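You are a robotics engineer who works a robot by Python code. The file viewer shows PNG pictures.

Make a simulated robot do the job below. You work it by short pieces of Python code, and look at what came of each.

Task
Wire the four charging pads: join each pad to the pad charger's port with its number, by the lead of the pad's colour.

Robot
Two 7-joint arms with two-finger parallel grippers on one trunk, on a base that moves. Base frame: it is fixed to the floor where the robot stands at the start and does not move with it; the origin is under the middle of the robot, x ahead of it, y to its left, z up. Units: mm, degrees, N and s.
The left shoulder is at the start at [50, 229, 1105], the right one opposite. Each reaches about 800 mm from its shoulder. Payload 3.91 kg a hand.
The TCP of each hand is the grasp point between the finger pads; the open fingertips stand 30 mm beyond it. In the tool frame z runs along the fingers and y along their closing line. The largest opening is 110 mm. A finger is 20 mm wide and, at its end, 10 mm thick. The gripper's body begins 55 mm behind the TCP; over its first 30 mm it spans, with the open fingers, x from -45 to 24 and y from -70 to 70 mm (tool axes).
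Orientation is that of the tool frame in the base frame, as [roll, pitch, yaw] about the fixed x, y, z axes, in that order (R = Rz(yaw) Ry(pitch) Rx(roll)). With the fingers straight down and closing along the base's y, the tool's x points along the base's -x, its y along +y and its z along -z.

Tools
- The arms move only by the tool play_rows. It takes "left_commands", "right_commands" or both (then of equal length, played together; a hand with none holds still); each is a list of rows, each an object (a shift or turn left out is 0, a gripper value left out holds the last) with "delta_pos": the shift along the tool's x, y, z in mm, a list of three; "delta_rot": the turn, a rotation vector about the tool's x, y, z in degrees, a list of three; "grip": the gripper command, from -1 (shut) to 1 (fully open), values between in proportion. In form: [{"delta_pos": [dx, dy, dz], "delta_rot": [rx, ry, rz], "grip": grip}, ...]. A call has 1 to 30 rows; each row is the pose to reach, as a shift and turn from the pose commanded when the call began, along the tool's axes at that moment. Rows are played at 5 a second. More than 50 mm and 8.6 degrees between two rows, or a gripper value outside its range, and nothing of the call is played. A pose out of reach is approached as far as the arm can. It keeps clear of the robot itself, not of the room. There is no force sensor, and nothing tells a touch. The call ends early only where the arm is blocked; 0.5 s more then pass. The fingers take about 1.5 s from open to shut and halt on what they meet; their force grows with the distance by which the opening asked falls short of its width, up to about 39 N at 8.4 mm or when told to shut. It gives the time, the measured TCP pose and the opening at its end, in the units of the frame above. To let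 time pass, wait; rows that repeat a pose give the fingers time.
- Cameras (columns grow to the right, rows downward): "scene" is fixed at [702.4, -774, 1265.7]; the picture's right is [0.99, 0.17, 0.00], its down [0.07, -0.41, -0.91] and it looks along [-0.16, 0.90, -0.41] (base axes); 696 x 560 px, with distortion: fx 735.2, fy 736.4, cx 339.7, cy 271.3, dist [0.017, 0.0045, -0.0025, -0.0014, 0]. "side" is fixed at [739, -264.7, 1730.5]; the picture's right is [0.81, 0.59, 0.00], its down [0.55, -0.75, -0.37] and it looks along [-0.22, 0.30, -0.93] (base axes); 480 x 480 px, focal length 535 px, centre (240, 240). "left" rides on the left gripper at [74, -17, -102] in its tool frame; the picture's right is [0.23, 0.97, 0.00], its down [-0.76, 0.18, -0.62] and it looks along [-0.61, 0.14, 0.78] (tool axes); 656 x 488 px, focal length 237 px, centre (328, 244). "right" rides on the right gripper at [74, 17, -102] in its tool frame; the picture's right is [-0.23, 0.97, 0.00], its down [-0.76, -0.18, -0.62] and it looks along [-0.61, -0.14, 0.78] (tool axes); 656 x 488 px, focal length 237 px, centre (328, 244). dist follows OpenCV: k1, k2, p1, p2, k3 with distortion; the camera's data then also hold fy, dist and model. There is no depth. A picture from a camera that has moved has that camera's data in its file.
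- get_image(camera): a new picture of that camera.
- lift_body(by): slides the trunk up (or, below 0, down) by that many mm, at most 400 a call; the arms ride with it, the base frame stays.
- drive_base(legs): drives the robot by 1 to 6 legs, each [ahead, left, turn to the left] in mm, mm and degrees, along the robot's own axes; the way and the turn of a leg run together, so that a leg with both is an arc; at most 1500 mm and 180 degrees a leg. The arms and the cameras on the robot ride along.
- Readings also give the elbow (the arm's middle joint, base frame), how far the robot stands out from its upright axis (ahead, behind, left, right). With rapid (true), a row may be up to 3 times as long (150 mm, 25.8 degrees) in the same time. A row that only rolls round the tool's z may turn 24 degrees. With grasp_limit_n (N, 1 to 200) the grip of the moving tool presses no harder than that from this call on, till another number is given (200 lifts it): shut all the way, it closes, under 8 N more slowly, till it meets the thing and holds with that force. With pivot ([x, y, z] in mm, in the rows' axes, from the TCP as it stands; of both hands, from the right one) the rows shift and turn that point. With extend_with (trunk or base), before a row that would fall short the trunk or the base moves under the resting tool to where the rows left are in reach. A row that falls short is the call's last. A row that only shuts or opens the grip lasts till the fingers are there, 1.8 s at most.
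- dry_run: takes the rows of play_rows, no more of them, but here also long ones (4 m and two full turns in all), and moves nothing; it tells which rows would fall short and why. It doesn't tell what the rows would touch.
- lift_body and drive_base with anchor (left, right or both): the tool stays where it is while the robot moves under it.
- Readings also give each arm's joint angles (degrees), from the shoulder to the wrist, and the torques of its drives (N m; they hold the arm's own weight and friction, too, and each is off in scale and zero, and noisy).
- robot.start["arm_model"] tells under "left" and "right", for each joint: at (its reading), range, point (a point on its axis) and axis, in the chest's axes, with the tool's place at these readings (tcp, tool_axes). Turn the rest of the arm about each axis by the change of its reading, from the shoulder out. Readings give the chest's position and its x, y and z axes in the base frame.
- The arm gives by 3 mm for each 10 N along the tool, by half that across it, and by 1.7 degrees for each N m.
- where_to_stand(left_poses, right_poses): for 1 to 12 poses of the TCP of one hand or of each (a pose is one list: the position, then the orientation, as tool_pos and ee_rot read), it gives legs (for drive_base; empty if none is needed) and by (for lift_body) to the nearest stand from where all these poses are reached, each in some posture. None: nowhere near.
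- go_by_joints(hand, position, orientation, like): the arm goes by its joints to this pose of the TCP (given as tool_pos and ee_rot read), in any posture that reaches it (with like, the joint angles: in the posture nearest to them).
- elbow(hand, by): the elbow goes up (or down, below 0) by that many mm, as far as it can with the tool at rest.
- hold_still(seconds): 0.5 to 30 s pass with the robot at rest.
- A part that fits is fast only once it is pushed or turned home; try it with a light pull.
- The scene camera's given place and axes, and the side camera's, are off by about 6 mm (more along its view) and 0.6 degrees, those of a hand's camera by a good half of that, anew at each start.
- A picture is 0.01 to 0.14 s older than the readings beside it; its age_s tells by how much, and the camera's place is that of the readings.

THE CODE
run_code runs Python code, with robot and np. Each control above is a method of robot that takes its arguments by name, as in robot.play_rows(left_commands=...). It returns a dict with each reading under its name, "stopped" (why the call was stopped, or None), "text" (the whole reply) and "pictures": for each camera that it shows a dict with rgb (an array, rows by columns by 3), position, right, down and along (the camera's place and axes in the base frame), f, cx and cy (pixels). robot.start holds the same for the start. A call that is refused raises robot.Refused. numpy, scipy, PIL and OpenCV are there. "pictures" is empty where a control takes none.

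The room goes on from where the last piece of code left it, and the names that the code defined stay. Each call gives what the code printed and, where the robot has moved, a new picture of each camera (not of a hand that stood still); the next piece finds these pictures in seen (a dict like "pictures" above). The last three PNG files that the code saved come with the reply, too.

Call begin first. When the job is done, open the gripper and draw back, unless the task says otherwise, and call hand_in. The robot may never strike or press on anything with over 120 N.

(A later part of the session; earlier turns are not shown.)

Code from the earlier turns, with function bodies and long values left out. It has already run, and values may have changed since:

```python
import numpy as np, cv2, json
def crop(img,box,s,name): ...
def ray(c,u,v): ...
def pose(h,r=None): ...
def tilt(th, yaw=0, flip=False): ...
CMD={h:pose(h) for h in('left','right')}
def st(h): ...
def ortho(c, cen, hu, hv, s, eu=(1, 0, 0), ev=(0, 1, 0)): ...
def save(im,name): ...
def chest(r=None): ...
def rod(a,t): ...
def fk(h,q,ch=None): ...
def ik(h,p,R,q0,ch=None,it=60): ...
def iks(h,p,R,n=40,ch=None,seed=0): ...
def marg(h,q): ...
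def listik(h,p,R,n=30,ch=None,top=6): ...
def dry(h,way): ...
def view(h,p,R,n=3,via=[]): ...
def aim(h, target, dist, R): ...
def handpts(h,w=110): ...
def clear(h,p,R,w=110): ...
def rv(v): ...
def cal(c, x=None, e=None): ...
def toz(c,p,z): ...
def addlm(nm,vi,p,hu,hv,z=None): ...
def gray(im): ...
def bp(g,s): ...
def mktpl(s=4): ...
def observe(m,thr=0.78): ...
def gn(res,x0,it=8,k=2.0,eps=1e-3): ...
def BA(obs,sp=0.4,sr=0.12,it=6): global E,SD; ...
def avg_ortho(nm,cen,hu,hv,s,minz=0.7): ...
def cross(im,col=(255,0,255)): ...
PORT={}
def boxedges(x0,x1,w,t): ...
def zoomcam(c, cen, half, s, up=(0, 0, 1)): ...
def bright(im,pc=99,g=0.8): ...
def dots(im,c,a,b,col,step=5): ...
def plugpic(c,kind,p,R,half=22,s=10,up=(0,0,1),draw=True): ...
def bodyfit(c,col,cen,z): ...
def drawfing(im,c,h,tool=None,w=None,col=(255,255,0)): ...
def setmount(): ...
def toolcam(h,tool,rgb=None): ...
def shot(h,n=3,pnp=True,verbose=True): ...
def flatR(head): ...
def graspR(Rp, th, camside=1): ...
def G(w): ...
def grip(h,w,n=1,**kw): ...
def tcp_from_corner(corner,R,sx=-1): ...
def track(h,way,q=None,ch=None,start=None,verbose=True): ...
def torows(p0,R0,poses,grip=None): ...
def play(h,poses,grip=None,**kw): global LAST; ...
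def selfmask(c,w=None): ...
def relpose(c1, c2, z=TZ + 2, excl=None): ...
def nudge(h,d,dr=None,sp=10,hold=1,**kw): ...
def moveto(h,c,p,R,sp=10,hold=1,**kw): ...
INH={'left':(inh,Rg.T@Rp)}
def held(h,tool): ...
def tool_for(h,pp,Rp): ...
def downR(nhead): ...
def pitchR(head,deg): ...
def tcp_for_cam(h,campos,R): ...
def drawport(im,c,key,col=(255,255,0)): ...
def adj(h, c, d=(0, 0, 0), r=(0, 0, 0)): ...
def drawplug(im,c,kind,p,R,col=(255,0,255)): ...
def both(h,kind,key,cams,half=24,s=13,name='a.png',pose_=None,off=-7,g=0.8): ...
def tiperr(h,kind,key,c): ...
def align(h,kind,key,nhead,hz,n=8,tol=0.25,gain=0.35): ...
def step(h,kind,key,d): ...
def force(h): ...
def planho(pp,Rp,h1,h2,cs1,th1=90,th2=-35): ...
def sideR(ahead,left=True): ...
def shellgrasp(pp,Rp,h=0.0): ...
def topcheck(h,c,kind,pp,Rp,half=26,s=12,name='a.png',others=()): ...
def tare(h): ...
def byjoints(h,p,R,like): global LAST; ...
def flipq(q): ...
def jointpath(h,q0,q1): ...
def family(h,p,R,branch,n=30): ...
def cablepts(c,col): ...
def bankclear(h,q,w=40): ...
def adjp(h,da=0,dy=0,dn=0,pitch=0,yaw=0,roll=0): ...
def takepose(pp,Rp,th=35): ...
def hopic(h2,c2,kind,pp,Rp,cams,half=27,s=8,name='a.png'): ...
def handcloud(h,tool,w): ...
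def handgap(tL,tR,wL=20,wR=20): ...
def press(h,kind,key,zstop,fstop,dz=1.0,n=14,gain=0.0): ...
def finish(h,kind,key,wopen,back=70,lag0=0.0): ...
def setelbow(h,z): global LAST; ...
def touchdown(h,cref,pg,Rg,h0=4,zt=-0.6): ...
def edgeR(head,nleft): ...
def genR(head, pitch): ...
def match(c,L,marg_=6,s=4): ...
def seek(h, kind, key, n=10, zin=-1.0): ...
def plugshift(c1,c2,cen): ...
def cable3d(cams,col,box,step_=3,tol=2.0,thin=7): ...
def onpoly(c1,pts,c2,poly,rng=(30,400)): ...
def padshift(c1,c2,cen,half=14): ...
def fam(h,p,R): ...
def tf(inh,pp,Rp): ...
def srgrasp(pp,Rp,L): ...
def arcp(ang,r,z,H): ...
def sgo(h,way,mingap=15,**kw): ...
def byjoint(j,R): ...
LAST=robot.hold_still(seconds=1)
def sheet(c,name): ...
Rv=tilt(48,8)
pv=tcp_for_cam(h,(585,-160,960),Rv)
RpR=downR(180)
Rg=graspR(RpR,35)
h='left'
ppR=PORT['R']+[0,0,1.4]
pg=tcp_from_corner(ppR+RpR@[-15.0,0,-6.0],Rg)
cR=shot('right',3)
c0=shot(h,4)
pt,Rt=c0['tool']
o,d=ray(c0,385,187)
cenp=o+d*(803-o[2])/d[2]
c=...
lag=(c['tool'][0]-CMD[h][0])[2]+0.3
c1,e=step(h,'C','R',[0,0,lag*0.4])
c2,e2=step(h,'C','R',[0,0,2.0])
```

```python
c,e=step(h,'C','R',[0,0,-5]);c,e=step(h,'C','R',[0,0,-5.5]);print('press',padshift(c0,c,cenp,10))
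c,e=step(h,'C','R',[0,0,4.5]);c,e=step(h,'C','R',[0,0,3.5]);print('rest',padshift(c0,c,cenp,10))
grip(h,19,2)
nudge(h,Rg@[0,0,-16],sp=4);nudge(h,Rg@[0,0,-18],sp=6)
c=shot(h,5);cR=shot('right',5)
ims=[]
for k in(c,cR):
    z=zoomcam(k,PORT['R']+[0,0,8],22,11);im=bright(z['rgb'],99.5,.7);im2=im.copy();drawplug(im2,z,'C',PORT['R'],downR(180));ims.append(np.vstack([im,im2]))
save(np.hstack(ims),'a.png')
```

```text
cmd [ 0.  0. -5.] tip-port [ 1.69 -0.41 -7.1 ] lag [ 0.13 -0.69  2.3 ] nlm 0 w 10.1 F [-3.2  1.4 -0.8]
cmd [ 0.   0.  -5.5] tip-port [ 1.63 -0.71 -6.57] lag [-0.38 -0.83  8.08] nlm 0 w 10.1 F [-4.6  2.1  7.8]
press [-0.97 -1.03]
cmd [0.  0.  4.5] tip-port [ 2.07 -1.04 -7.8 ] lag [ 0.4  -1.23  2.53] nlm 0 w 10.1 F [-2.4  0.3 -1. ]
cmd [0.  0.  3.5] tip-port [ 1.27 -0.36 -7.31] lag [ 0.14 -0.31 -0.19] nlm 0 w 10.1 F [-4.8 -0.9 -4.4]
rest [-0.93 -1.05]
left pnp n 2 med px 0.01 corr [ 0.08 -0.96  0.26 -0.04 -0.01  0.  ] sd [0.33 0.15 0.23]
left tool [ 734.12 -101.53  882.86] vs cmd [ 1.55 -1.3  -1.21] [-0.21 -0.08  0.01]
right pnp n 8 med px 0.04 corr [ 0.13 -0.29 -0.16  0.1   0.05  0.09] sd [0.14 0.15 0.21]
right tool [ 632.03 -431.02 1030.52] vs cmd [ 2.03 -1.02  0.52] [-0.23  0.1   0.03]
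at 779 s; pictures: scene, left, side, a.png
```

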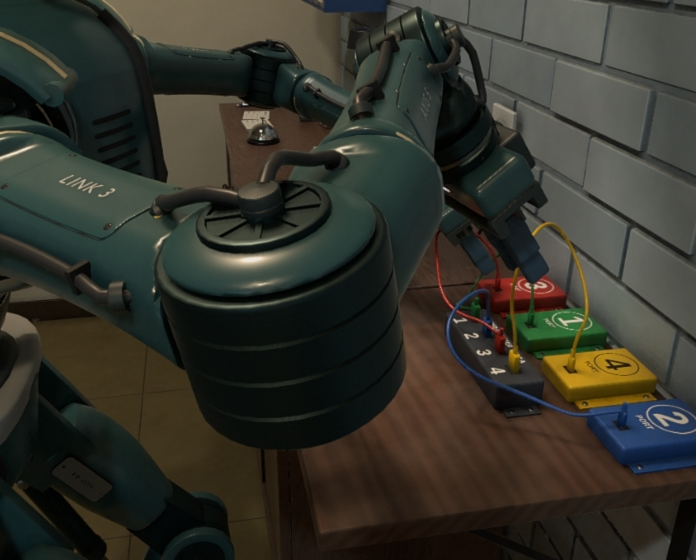

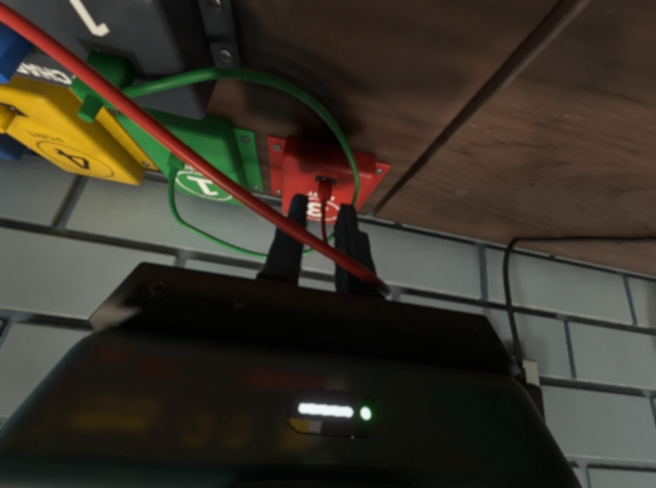

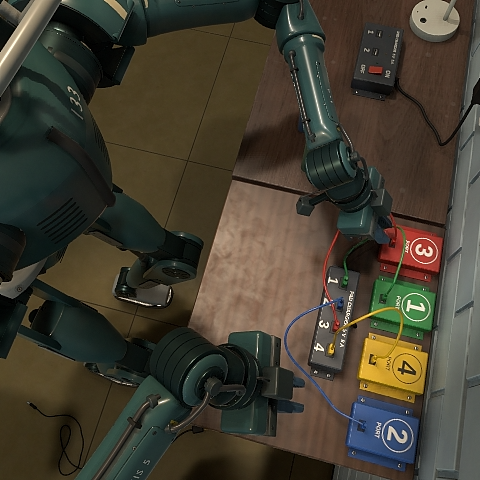

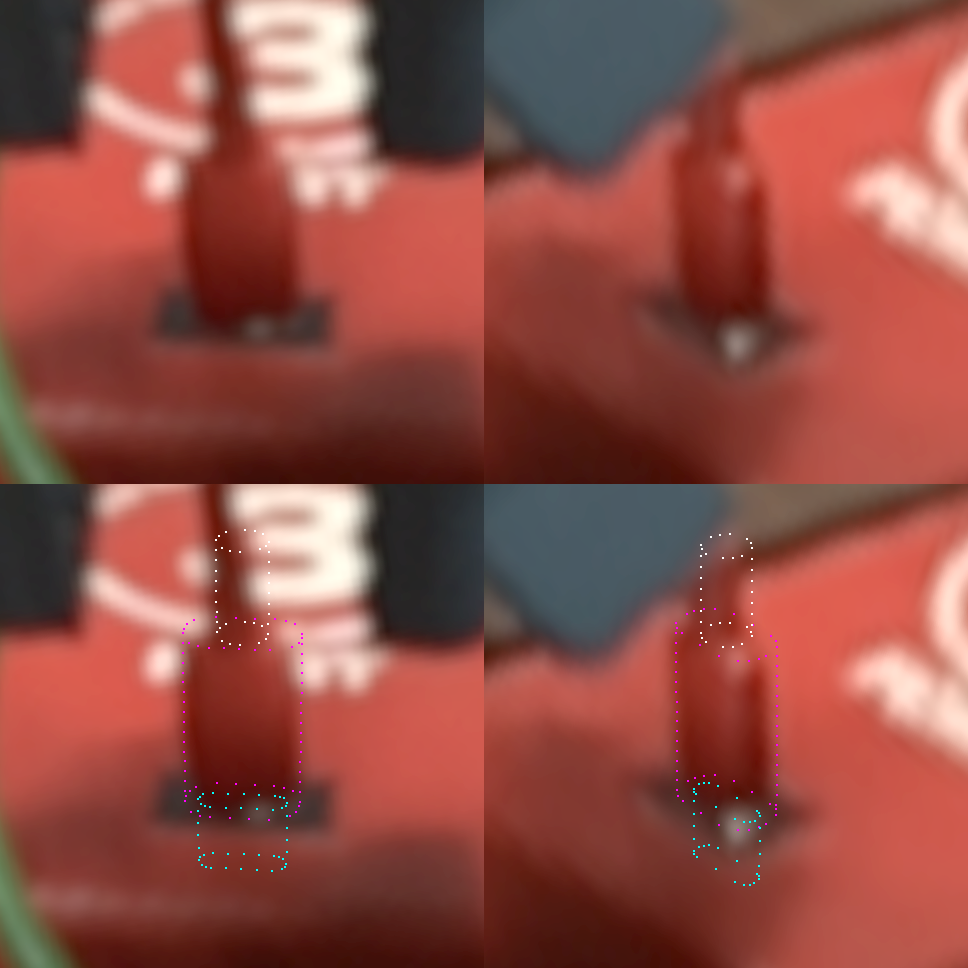

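```python
nudge(h,[0,-25,0],sp=6)
nudge(h,[-3,0,85],sp=10)
way=[((650,-70,1050),tilt(35,-15)),((560,60,1100),tilt(35,-35)),((560,170,1110),tilt(30,-30))]
q,m=track('left',way);assert m>4
assert sgo('left',way,sp=20) is not False
st('left');assert pose('left')[0][1]>100
way=[((660,-230,1030),tilt(38,5)),(pv,Rv)]
q,m=track('right',way);assert m>4
assert sgo('right',way,sp=18) is not False
LAST=robot.hold_still(seconds=0.5)
cR=shot('right',10)
row=[];row2=[]
for k in 'RGY':
    z=zoomcam(cR,PORT[k]+[0,0,10],20,10);im=bright(z['rgb'],99.5,.8);row.append(im.copy());drawplug(im,z,'C',PORT[k],downR(180));drawport(im,z,k);row2.append(im)
save(np.vstack([np.hstack(row),np.hstack(row2)]),'a.png')
```

```text
[ 95.  54. -80. 122.  72. -80.  55.] e 0.0 elbow [ 426.  228. 1148.]
   [ 99.  88. -70. 127. 103. -77.   9.] e 0.0 elbow [ 259.  300. 1138.]
   [ 99.  94. -69. 113. 106. -88.  -6.] e 0.0 elbow [ 226.  302. 1133.]
  worst (15.474641420231706, array([ 97.,  77., -73., 129.,  92., -76.,  26.]))
left p [ 559.72  168.61 1111.7 ] err [-0.28 -1.39  1.7 ] rot err [0.22 0.22 0.25] w 18.9 q [97.3, 93.3, -66.9, 113.1, 105.8, -88.3, -5.7] elb [ 229.55  304.05 1130.1 ]
   [ 94.  16. -84. 106.  58. -91.  82.] e 0.0 elbow [ 523. -538. 1147.]
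   [ 86.   5. -94.  90.  38. -78.  85.] e 0.0 elbow [ 531. -474. 1100.]
  worst (18.76528902431339, array([ 92.,  51., -80., 125.,  66., -84.,  64.]))
right pnp n 2 med px 0.01 corr [-0.    0.52  0.43 -0.02 -0.02  0.05] sd [0.22 0.25 0.19]
right tool [ 709.78 -160.45  947.08] vs cmd [-3.56 -2.11  0.29] [ 0.08 -0.01  0.28]
at 793 s; pictures: scene, right, left, side, a.png
```

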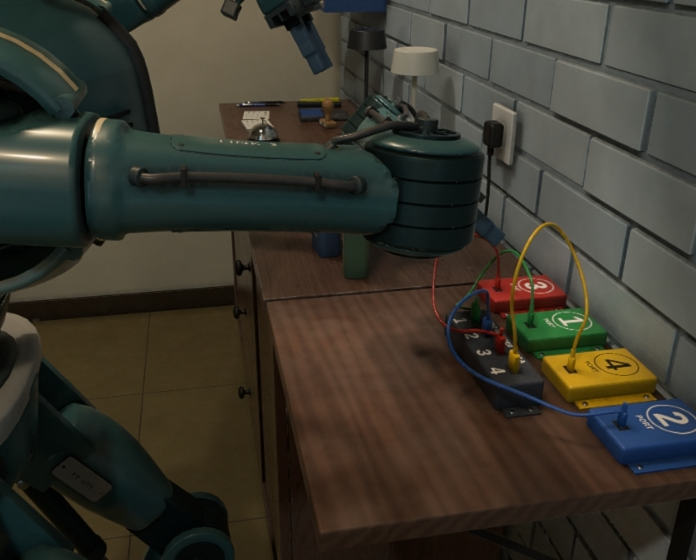

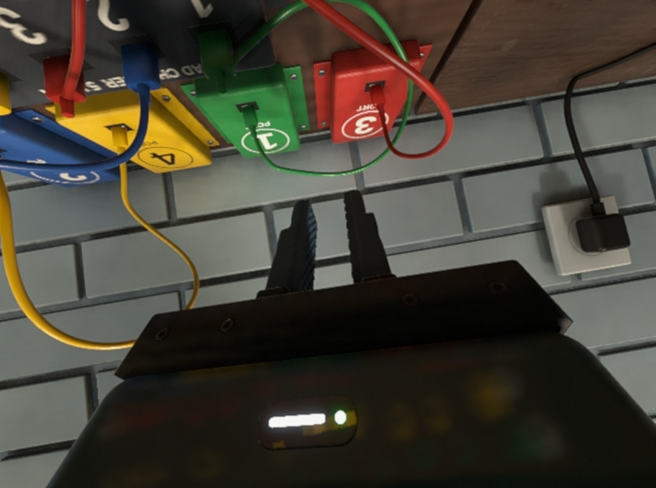

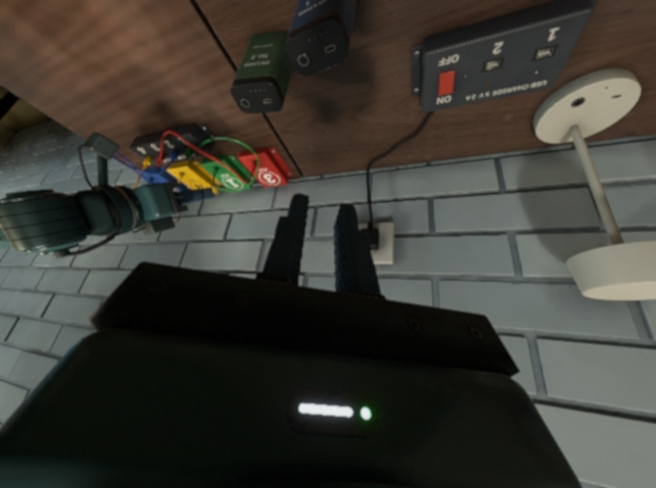

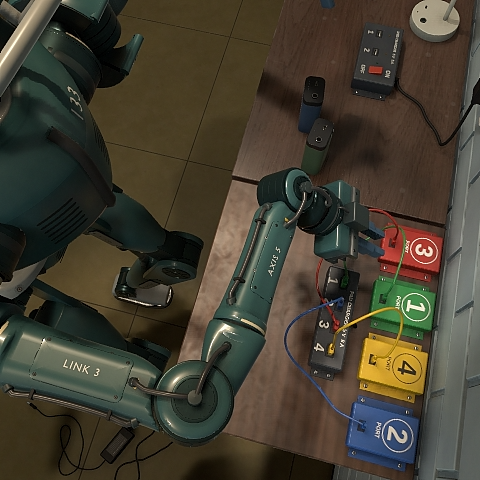

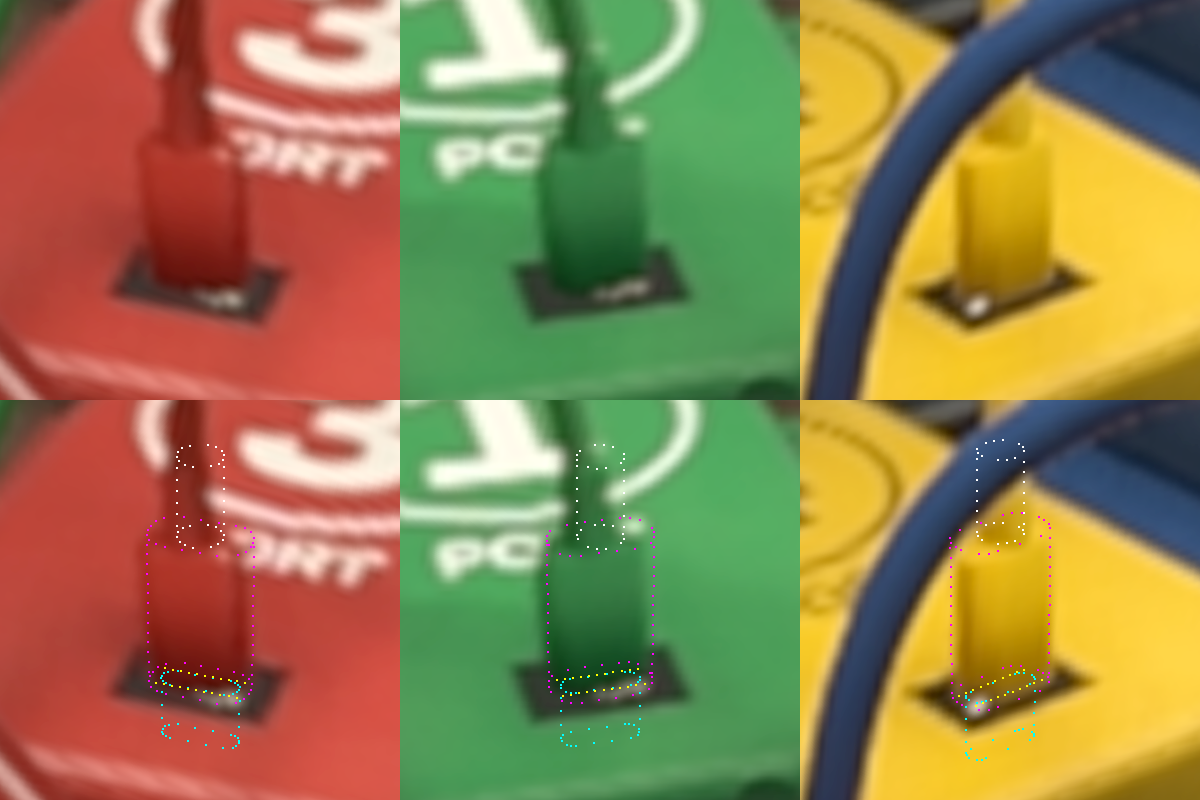

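```python
h='right'
Rv2=tilt(40,0);pv2=tcp_for_cam(h,(545,-385,985),Rv2);print(pv2)
way=[((665,-180,1010),tilt(42,5)),((640,-270,1020),tilt(40,0)),((640,-390,1010),Rv2),(pv2,Rv2)]
q,m=track(h,way[:2]);assert m>4
assert sgo(h,way[:1]+[((625,-262,1010),tilt(38,0))],sp=18) is not False
cA=shot(h,10)
row=[];row2=[]
for k in '1234':
    z=zoomcam(cA,PORT[k]+[0,0,12],22,7);im=bright(z['rgb'],99.5,.7);row.append(im.copy());drawplug(im,z,'A',PORT[k],downR(0));row2.append(im)
save(np.vstack([np.hstack(row),np.hstack(row2)]),'b.png')
q,m=track(h,way[2:]);assert m>4
assert sgo(h,way[2:],sp=18) is not False
cR=shot('right',10)
row=[];row2=[]
for k in 'YB':
    z=zoomcam(cR,PORT[k]+[0,0,10],20,12);im=bright(z['rgb'],99.5,.8);row.append(im.copy());drawplug(im,z,'C',PORT[k],downR(180));row2.append(im)
save(np.vstack([np.hstack(row),np.hstack(row2)]),'a.png')
```

```text
[ 669.25 -401.23  954.2 ]
   [ 91.   8. -87. 101.  50. -91.  86.] e 0.0 elbow [ 532. -491. 1134.]
   [ 92.  22. -84. 116.  54. -96.  89.] e 0.0 elbow [ 515. -569. 1137.]
  worst (18.960382059618695, array([ 92.,  22., -84., 116.,  54., -96.,  89.]))
right pnp n 9 med px 0.05 corr [-0.06 -0.19  0.6   0.04 -0.    0.05] sd [0.11 0.12 0.16]
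right tool [ 627.63 -260.79 1010.81] vs cmd [2.63 1.21 0.81] [0.08 0.22 0.28]
   [ 87.  46. -81. 127.  53. -89.  78.] e 0.0 elbow [ 448. -680. 1118.]
   [ 81.  47. -85. 122.  45. -81.  76.] e 0.0 elbow [ 443. -683. 1093.]
  worst (16.78344234239877, array([ 87.,  46., -81., 127.,  53., -89.,  78.]))
right pnp n 10 med px 0.06 corr [ 0.99  0.22 -0.16  0.01 -0.01  0.07] sd [0.08 0.06 0.11]
right tool [ 667.66 -402.78  954.04] vs cmd [-1.59 -1.55 -0.16] [ 0.19  0.11 -0.2 ]
at 798 s; pictures: scene, right, side, b.png, a.png
```

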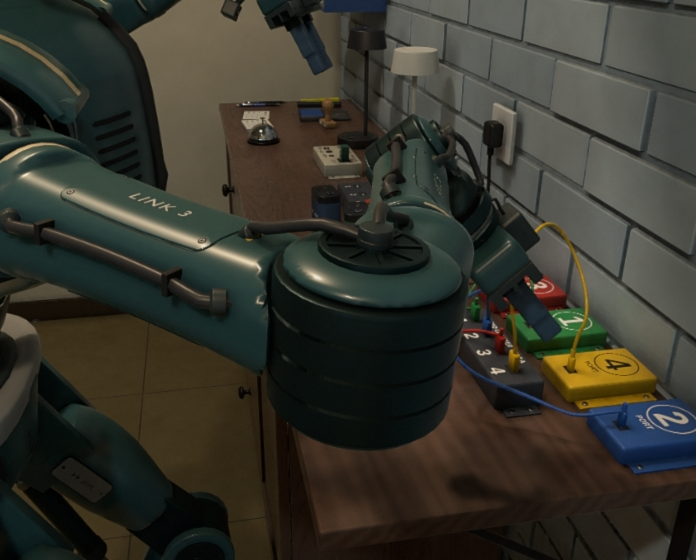

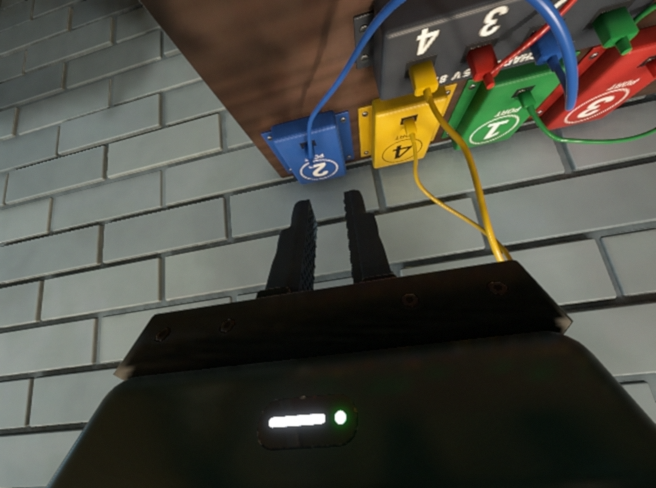

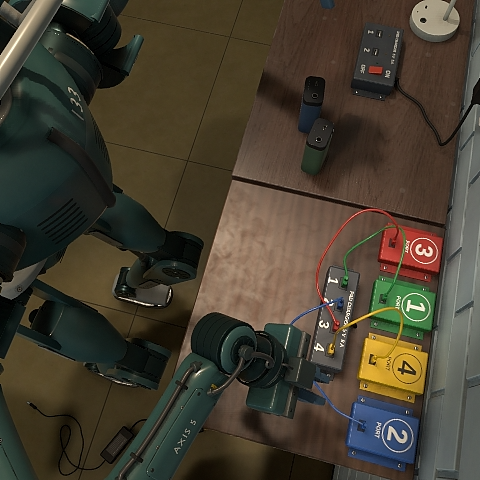

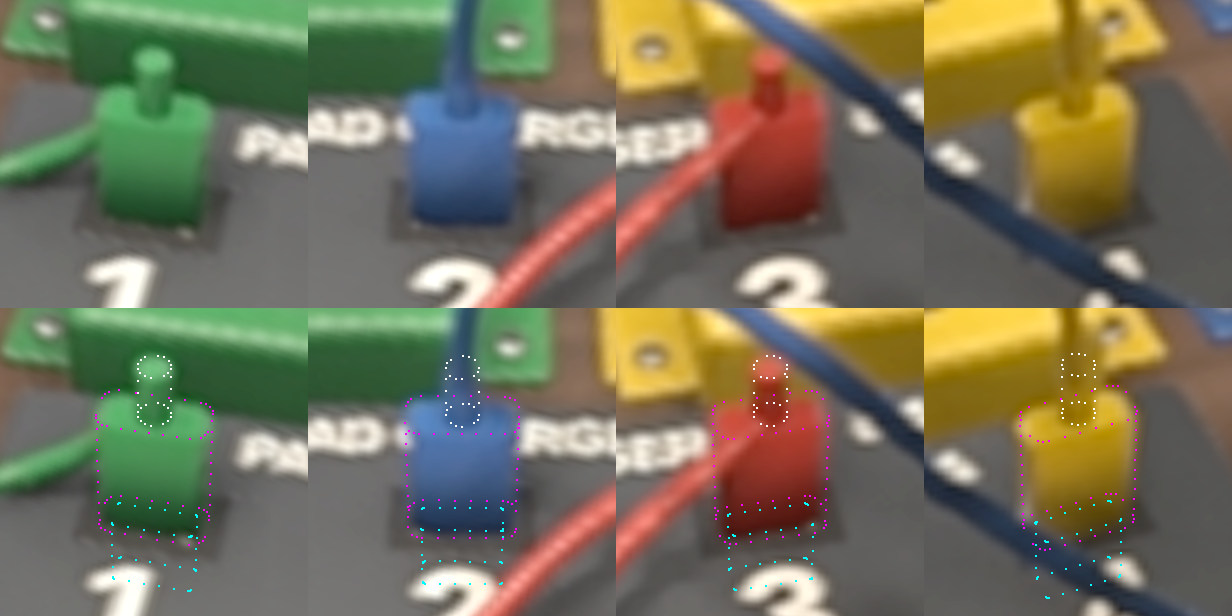

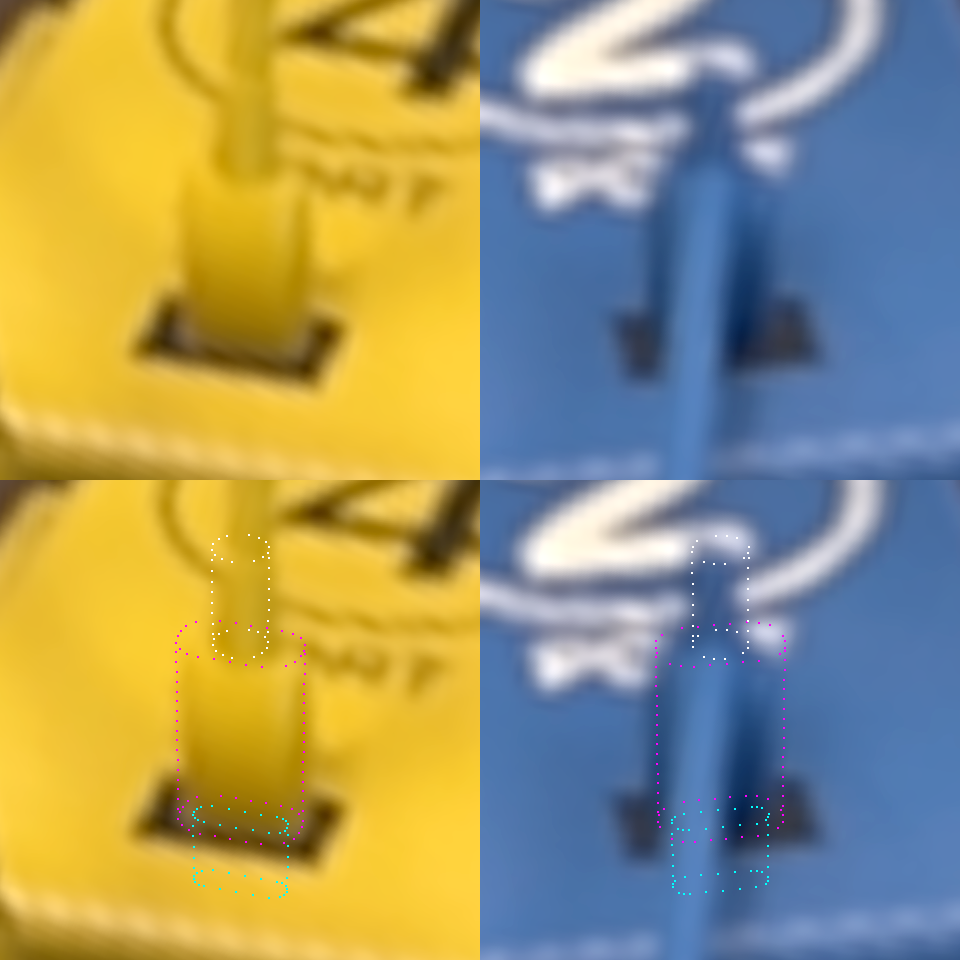

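```python
way=[((640,-440,1030),tilt(38,5)),((600,-600,1090),tilt(40,35))]
q,m=track('right',way);assert m>4
assert sgo('right',way,sp=20) is not False
CMD['left']=pose('left');CMD['right']=pose('right')
LAST=robot.play_rows(left_commands=[{'grip':1}]*2,right_commands=[{'grip':1}]*2)
LAST=robot.hold_still(seconds=3)
st('left');st('right')
S0=robot.start['pictures']
a=robot.get_image(camera='scene')['pictures']['scene']['rgb'];b=robot.get_image(camera='side')['pictures']['side']['rgb']
save(np.hstack([S0['scene']['rgb'],a]),'a.png')
save(cv2.resize(np.hstack([S0['side']['rgb'],b]),None,fx=1.5,fy=1.5,interpolation=cv2.INTER_CUBIC),'b.png')
crop(b,(260,190,460,480),3.5,'c.png')
```

```text
[ 93.  58. -82. 127.  63. -81.  65.] e 0.0 elbow [ 399. -721. 1137.]
   [ 95.  90. -74. 115. 105. -70.  -9.] e 0.0 elbow [ 238. -777. 1133.]
  worst (16.09101563200602, array([ 93.,  65., -80., 128.,  68., -76.,  54.]))
left p [ 559.29  169.42 1111.6 ] err [ 0.09 -0.04  0.  ] rot err [0. 0. 0.] w 110.3 q [103.6, 93.4, -73.4, 113.4, 105.3, -88.2, -5.6] elb [ 226.64  301.53 1133.6 ]
right p [ 599.66 -596.25 1091.8 ] err [-0.17  0.39 -1.5 ] rot err [0. 0. 0.] w 110.1 q [91.5, 90.1, -69.9, 115.9, 105.0, -69.2, -8.1] elb [ 235.56 -776.78 1132.6 ]
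at 806 s; pictures: scene, right, left, side, a.png, b.png, c.png
```

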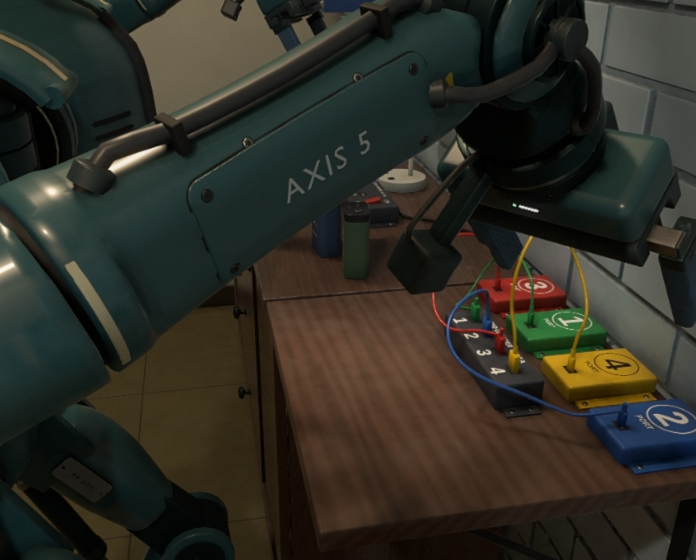

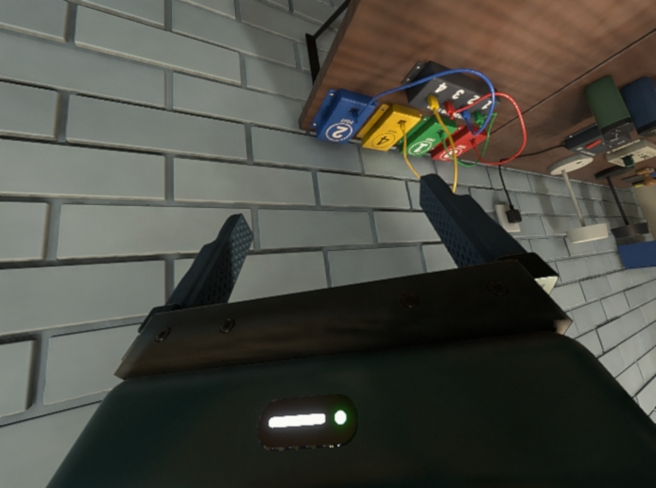

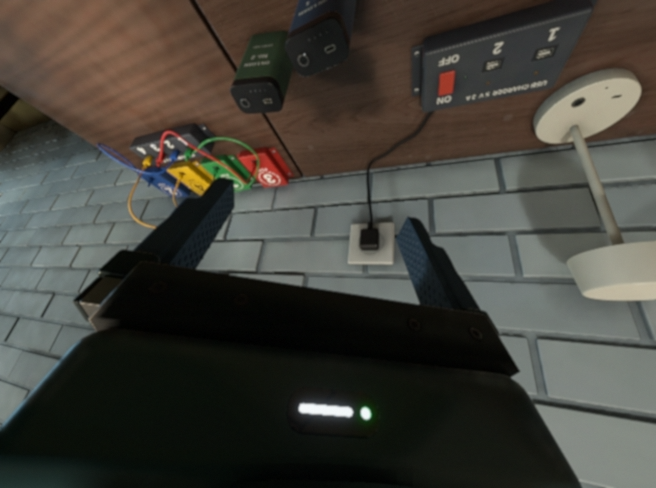

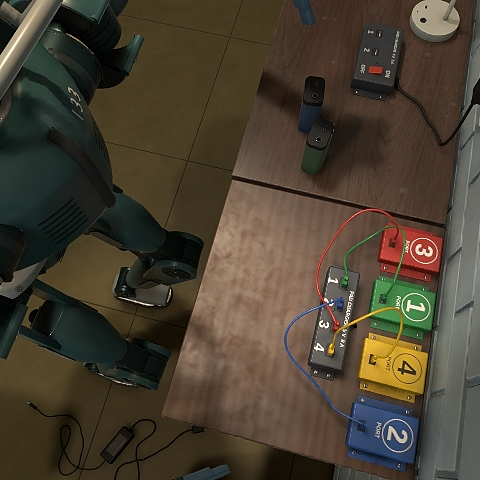

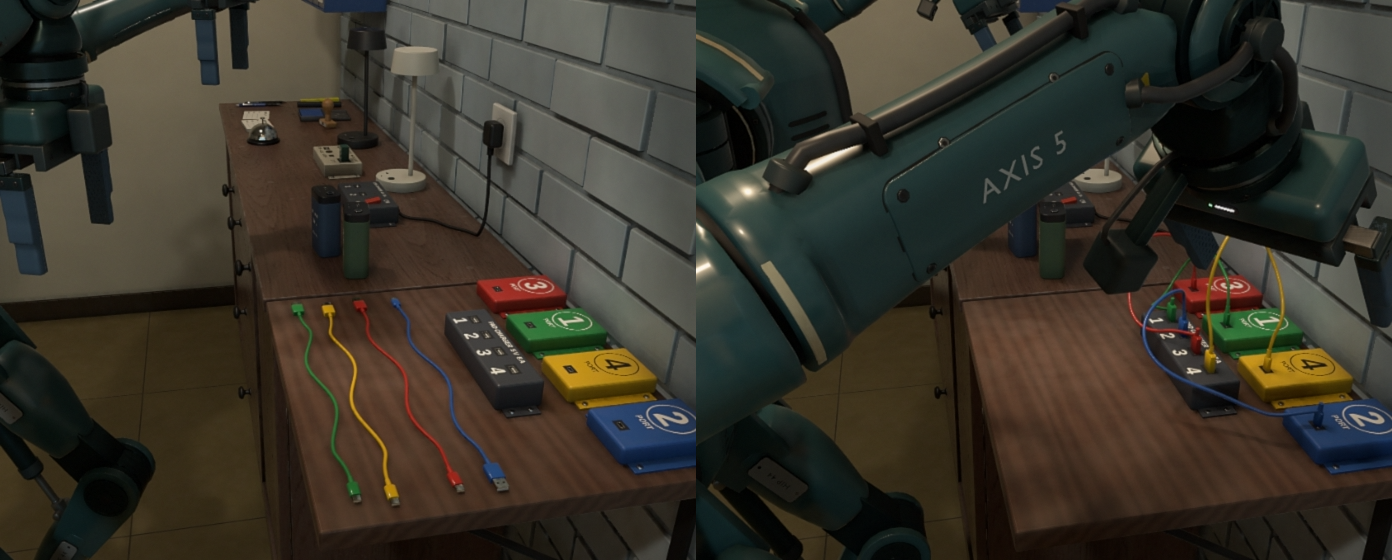

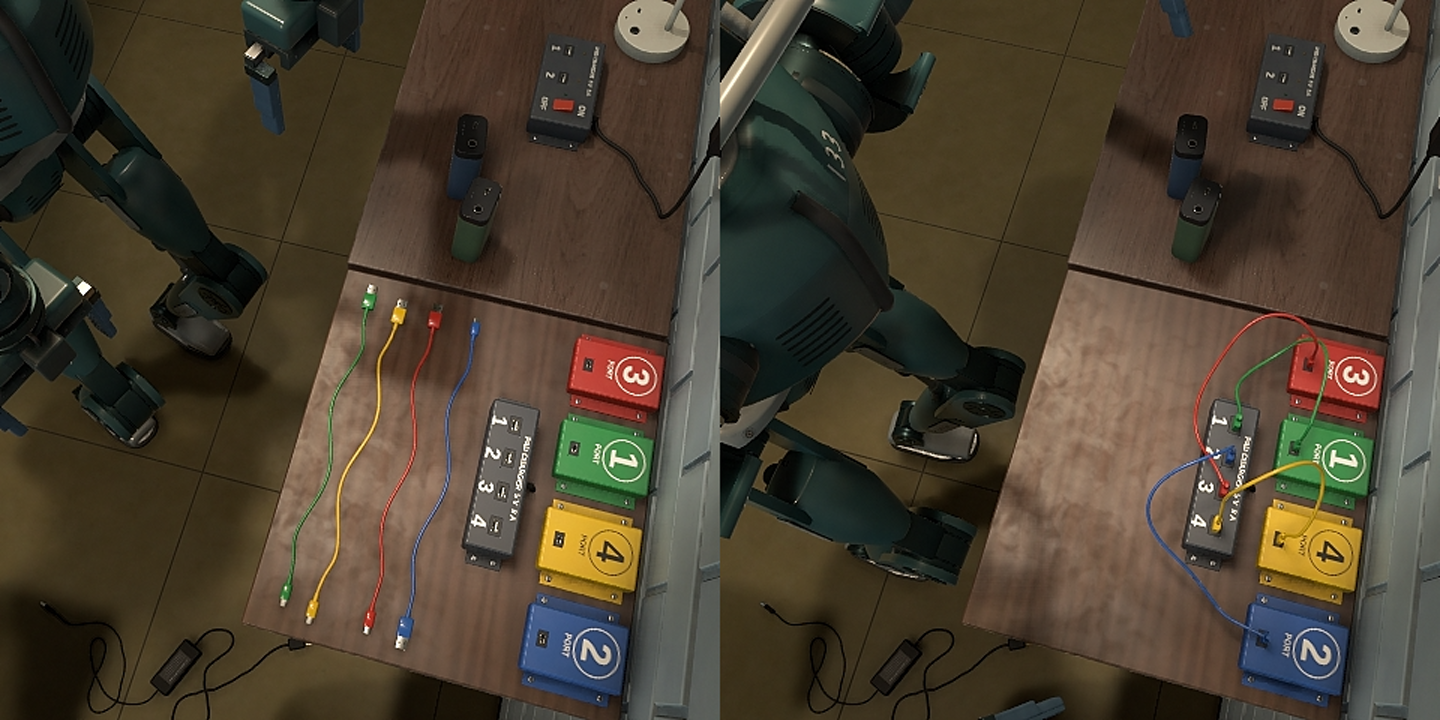

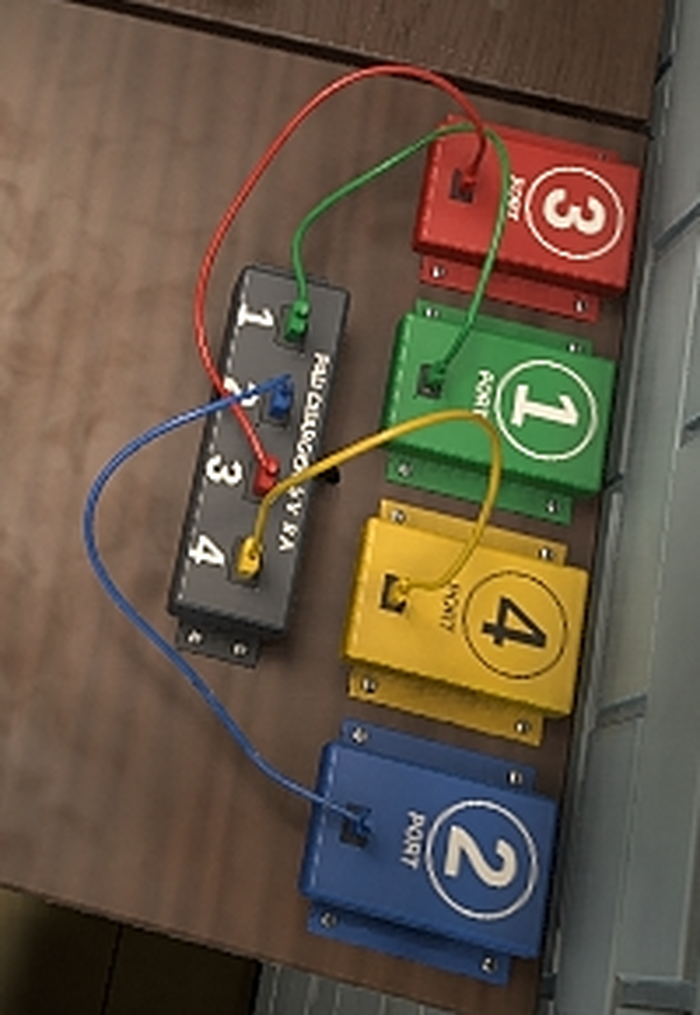

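```python
from PIL import Image
for c in ["scene","side"]:
    r = robot.get_image(camera=c)
    im = Image.fromarray(r["pictures"][c]["rgb"])
    im = im.resize((im.width*2, im.height*2), Image.LANCZOS)
    im.save(f"final_{c}.png")
print(r["text"][:1500])
```

```text
taken
at 806 s; pictures: final_scene.png, final_side.png
```

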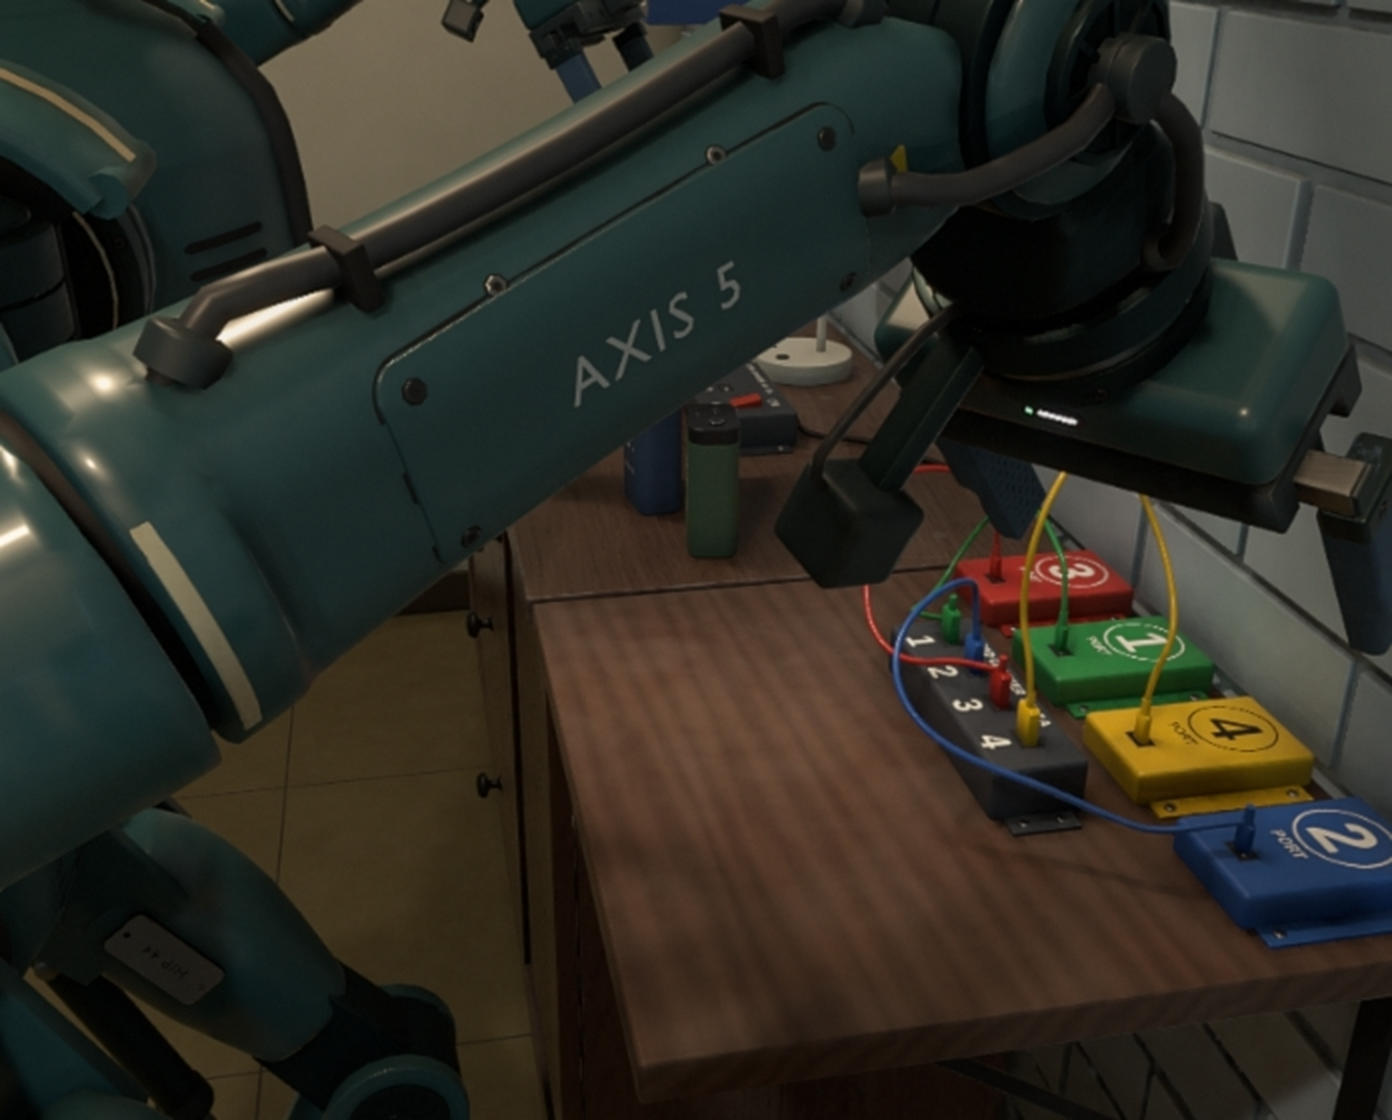

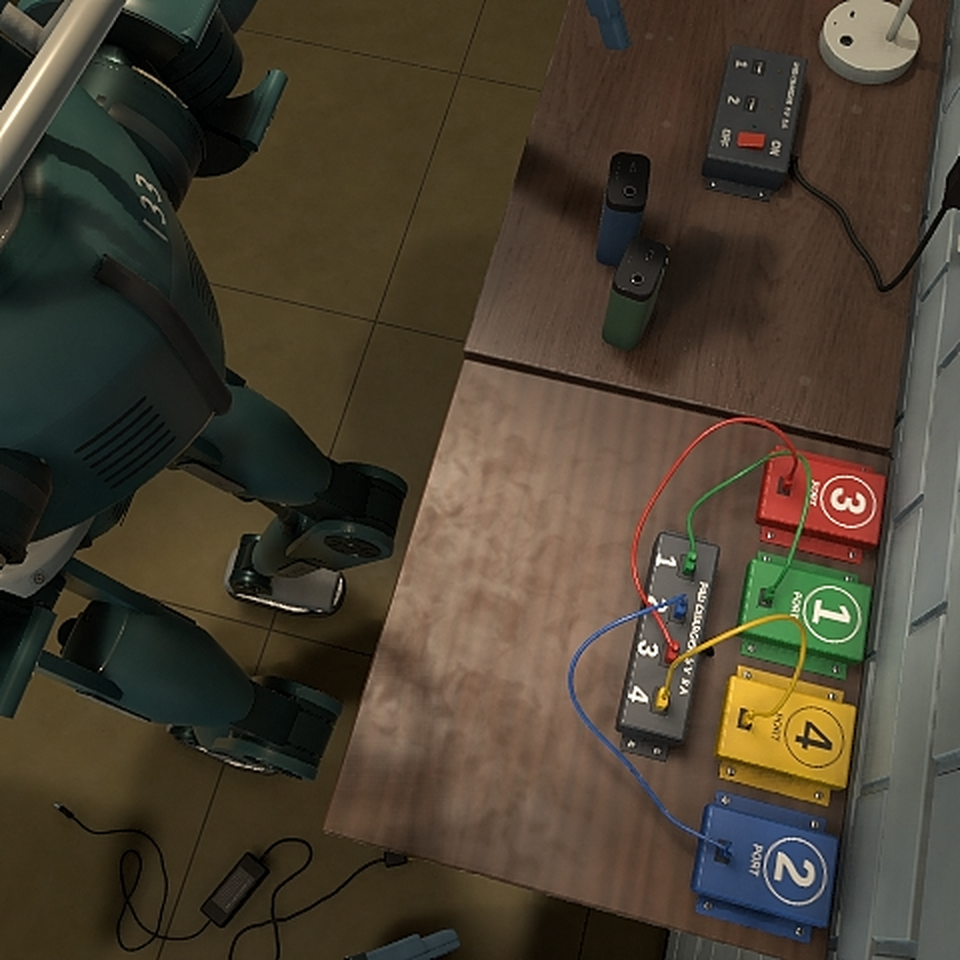

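Request:
hand_in()

```text
Handed in.
```

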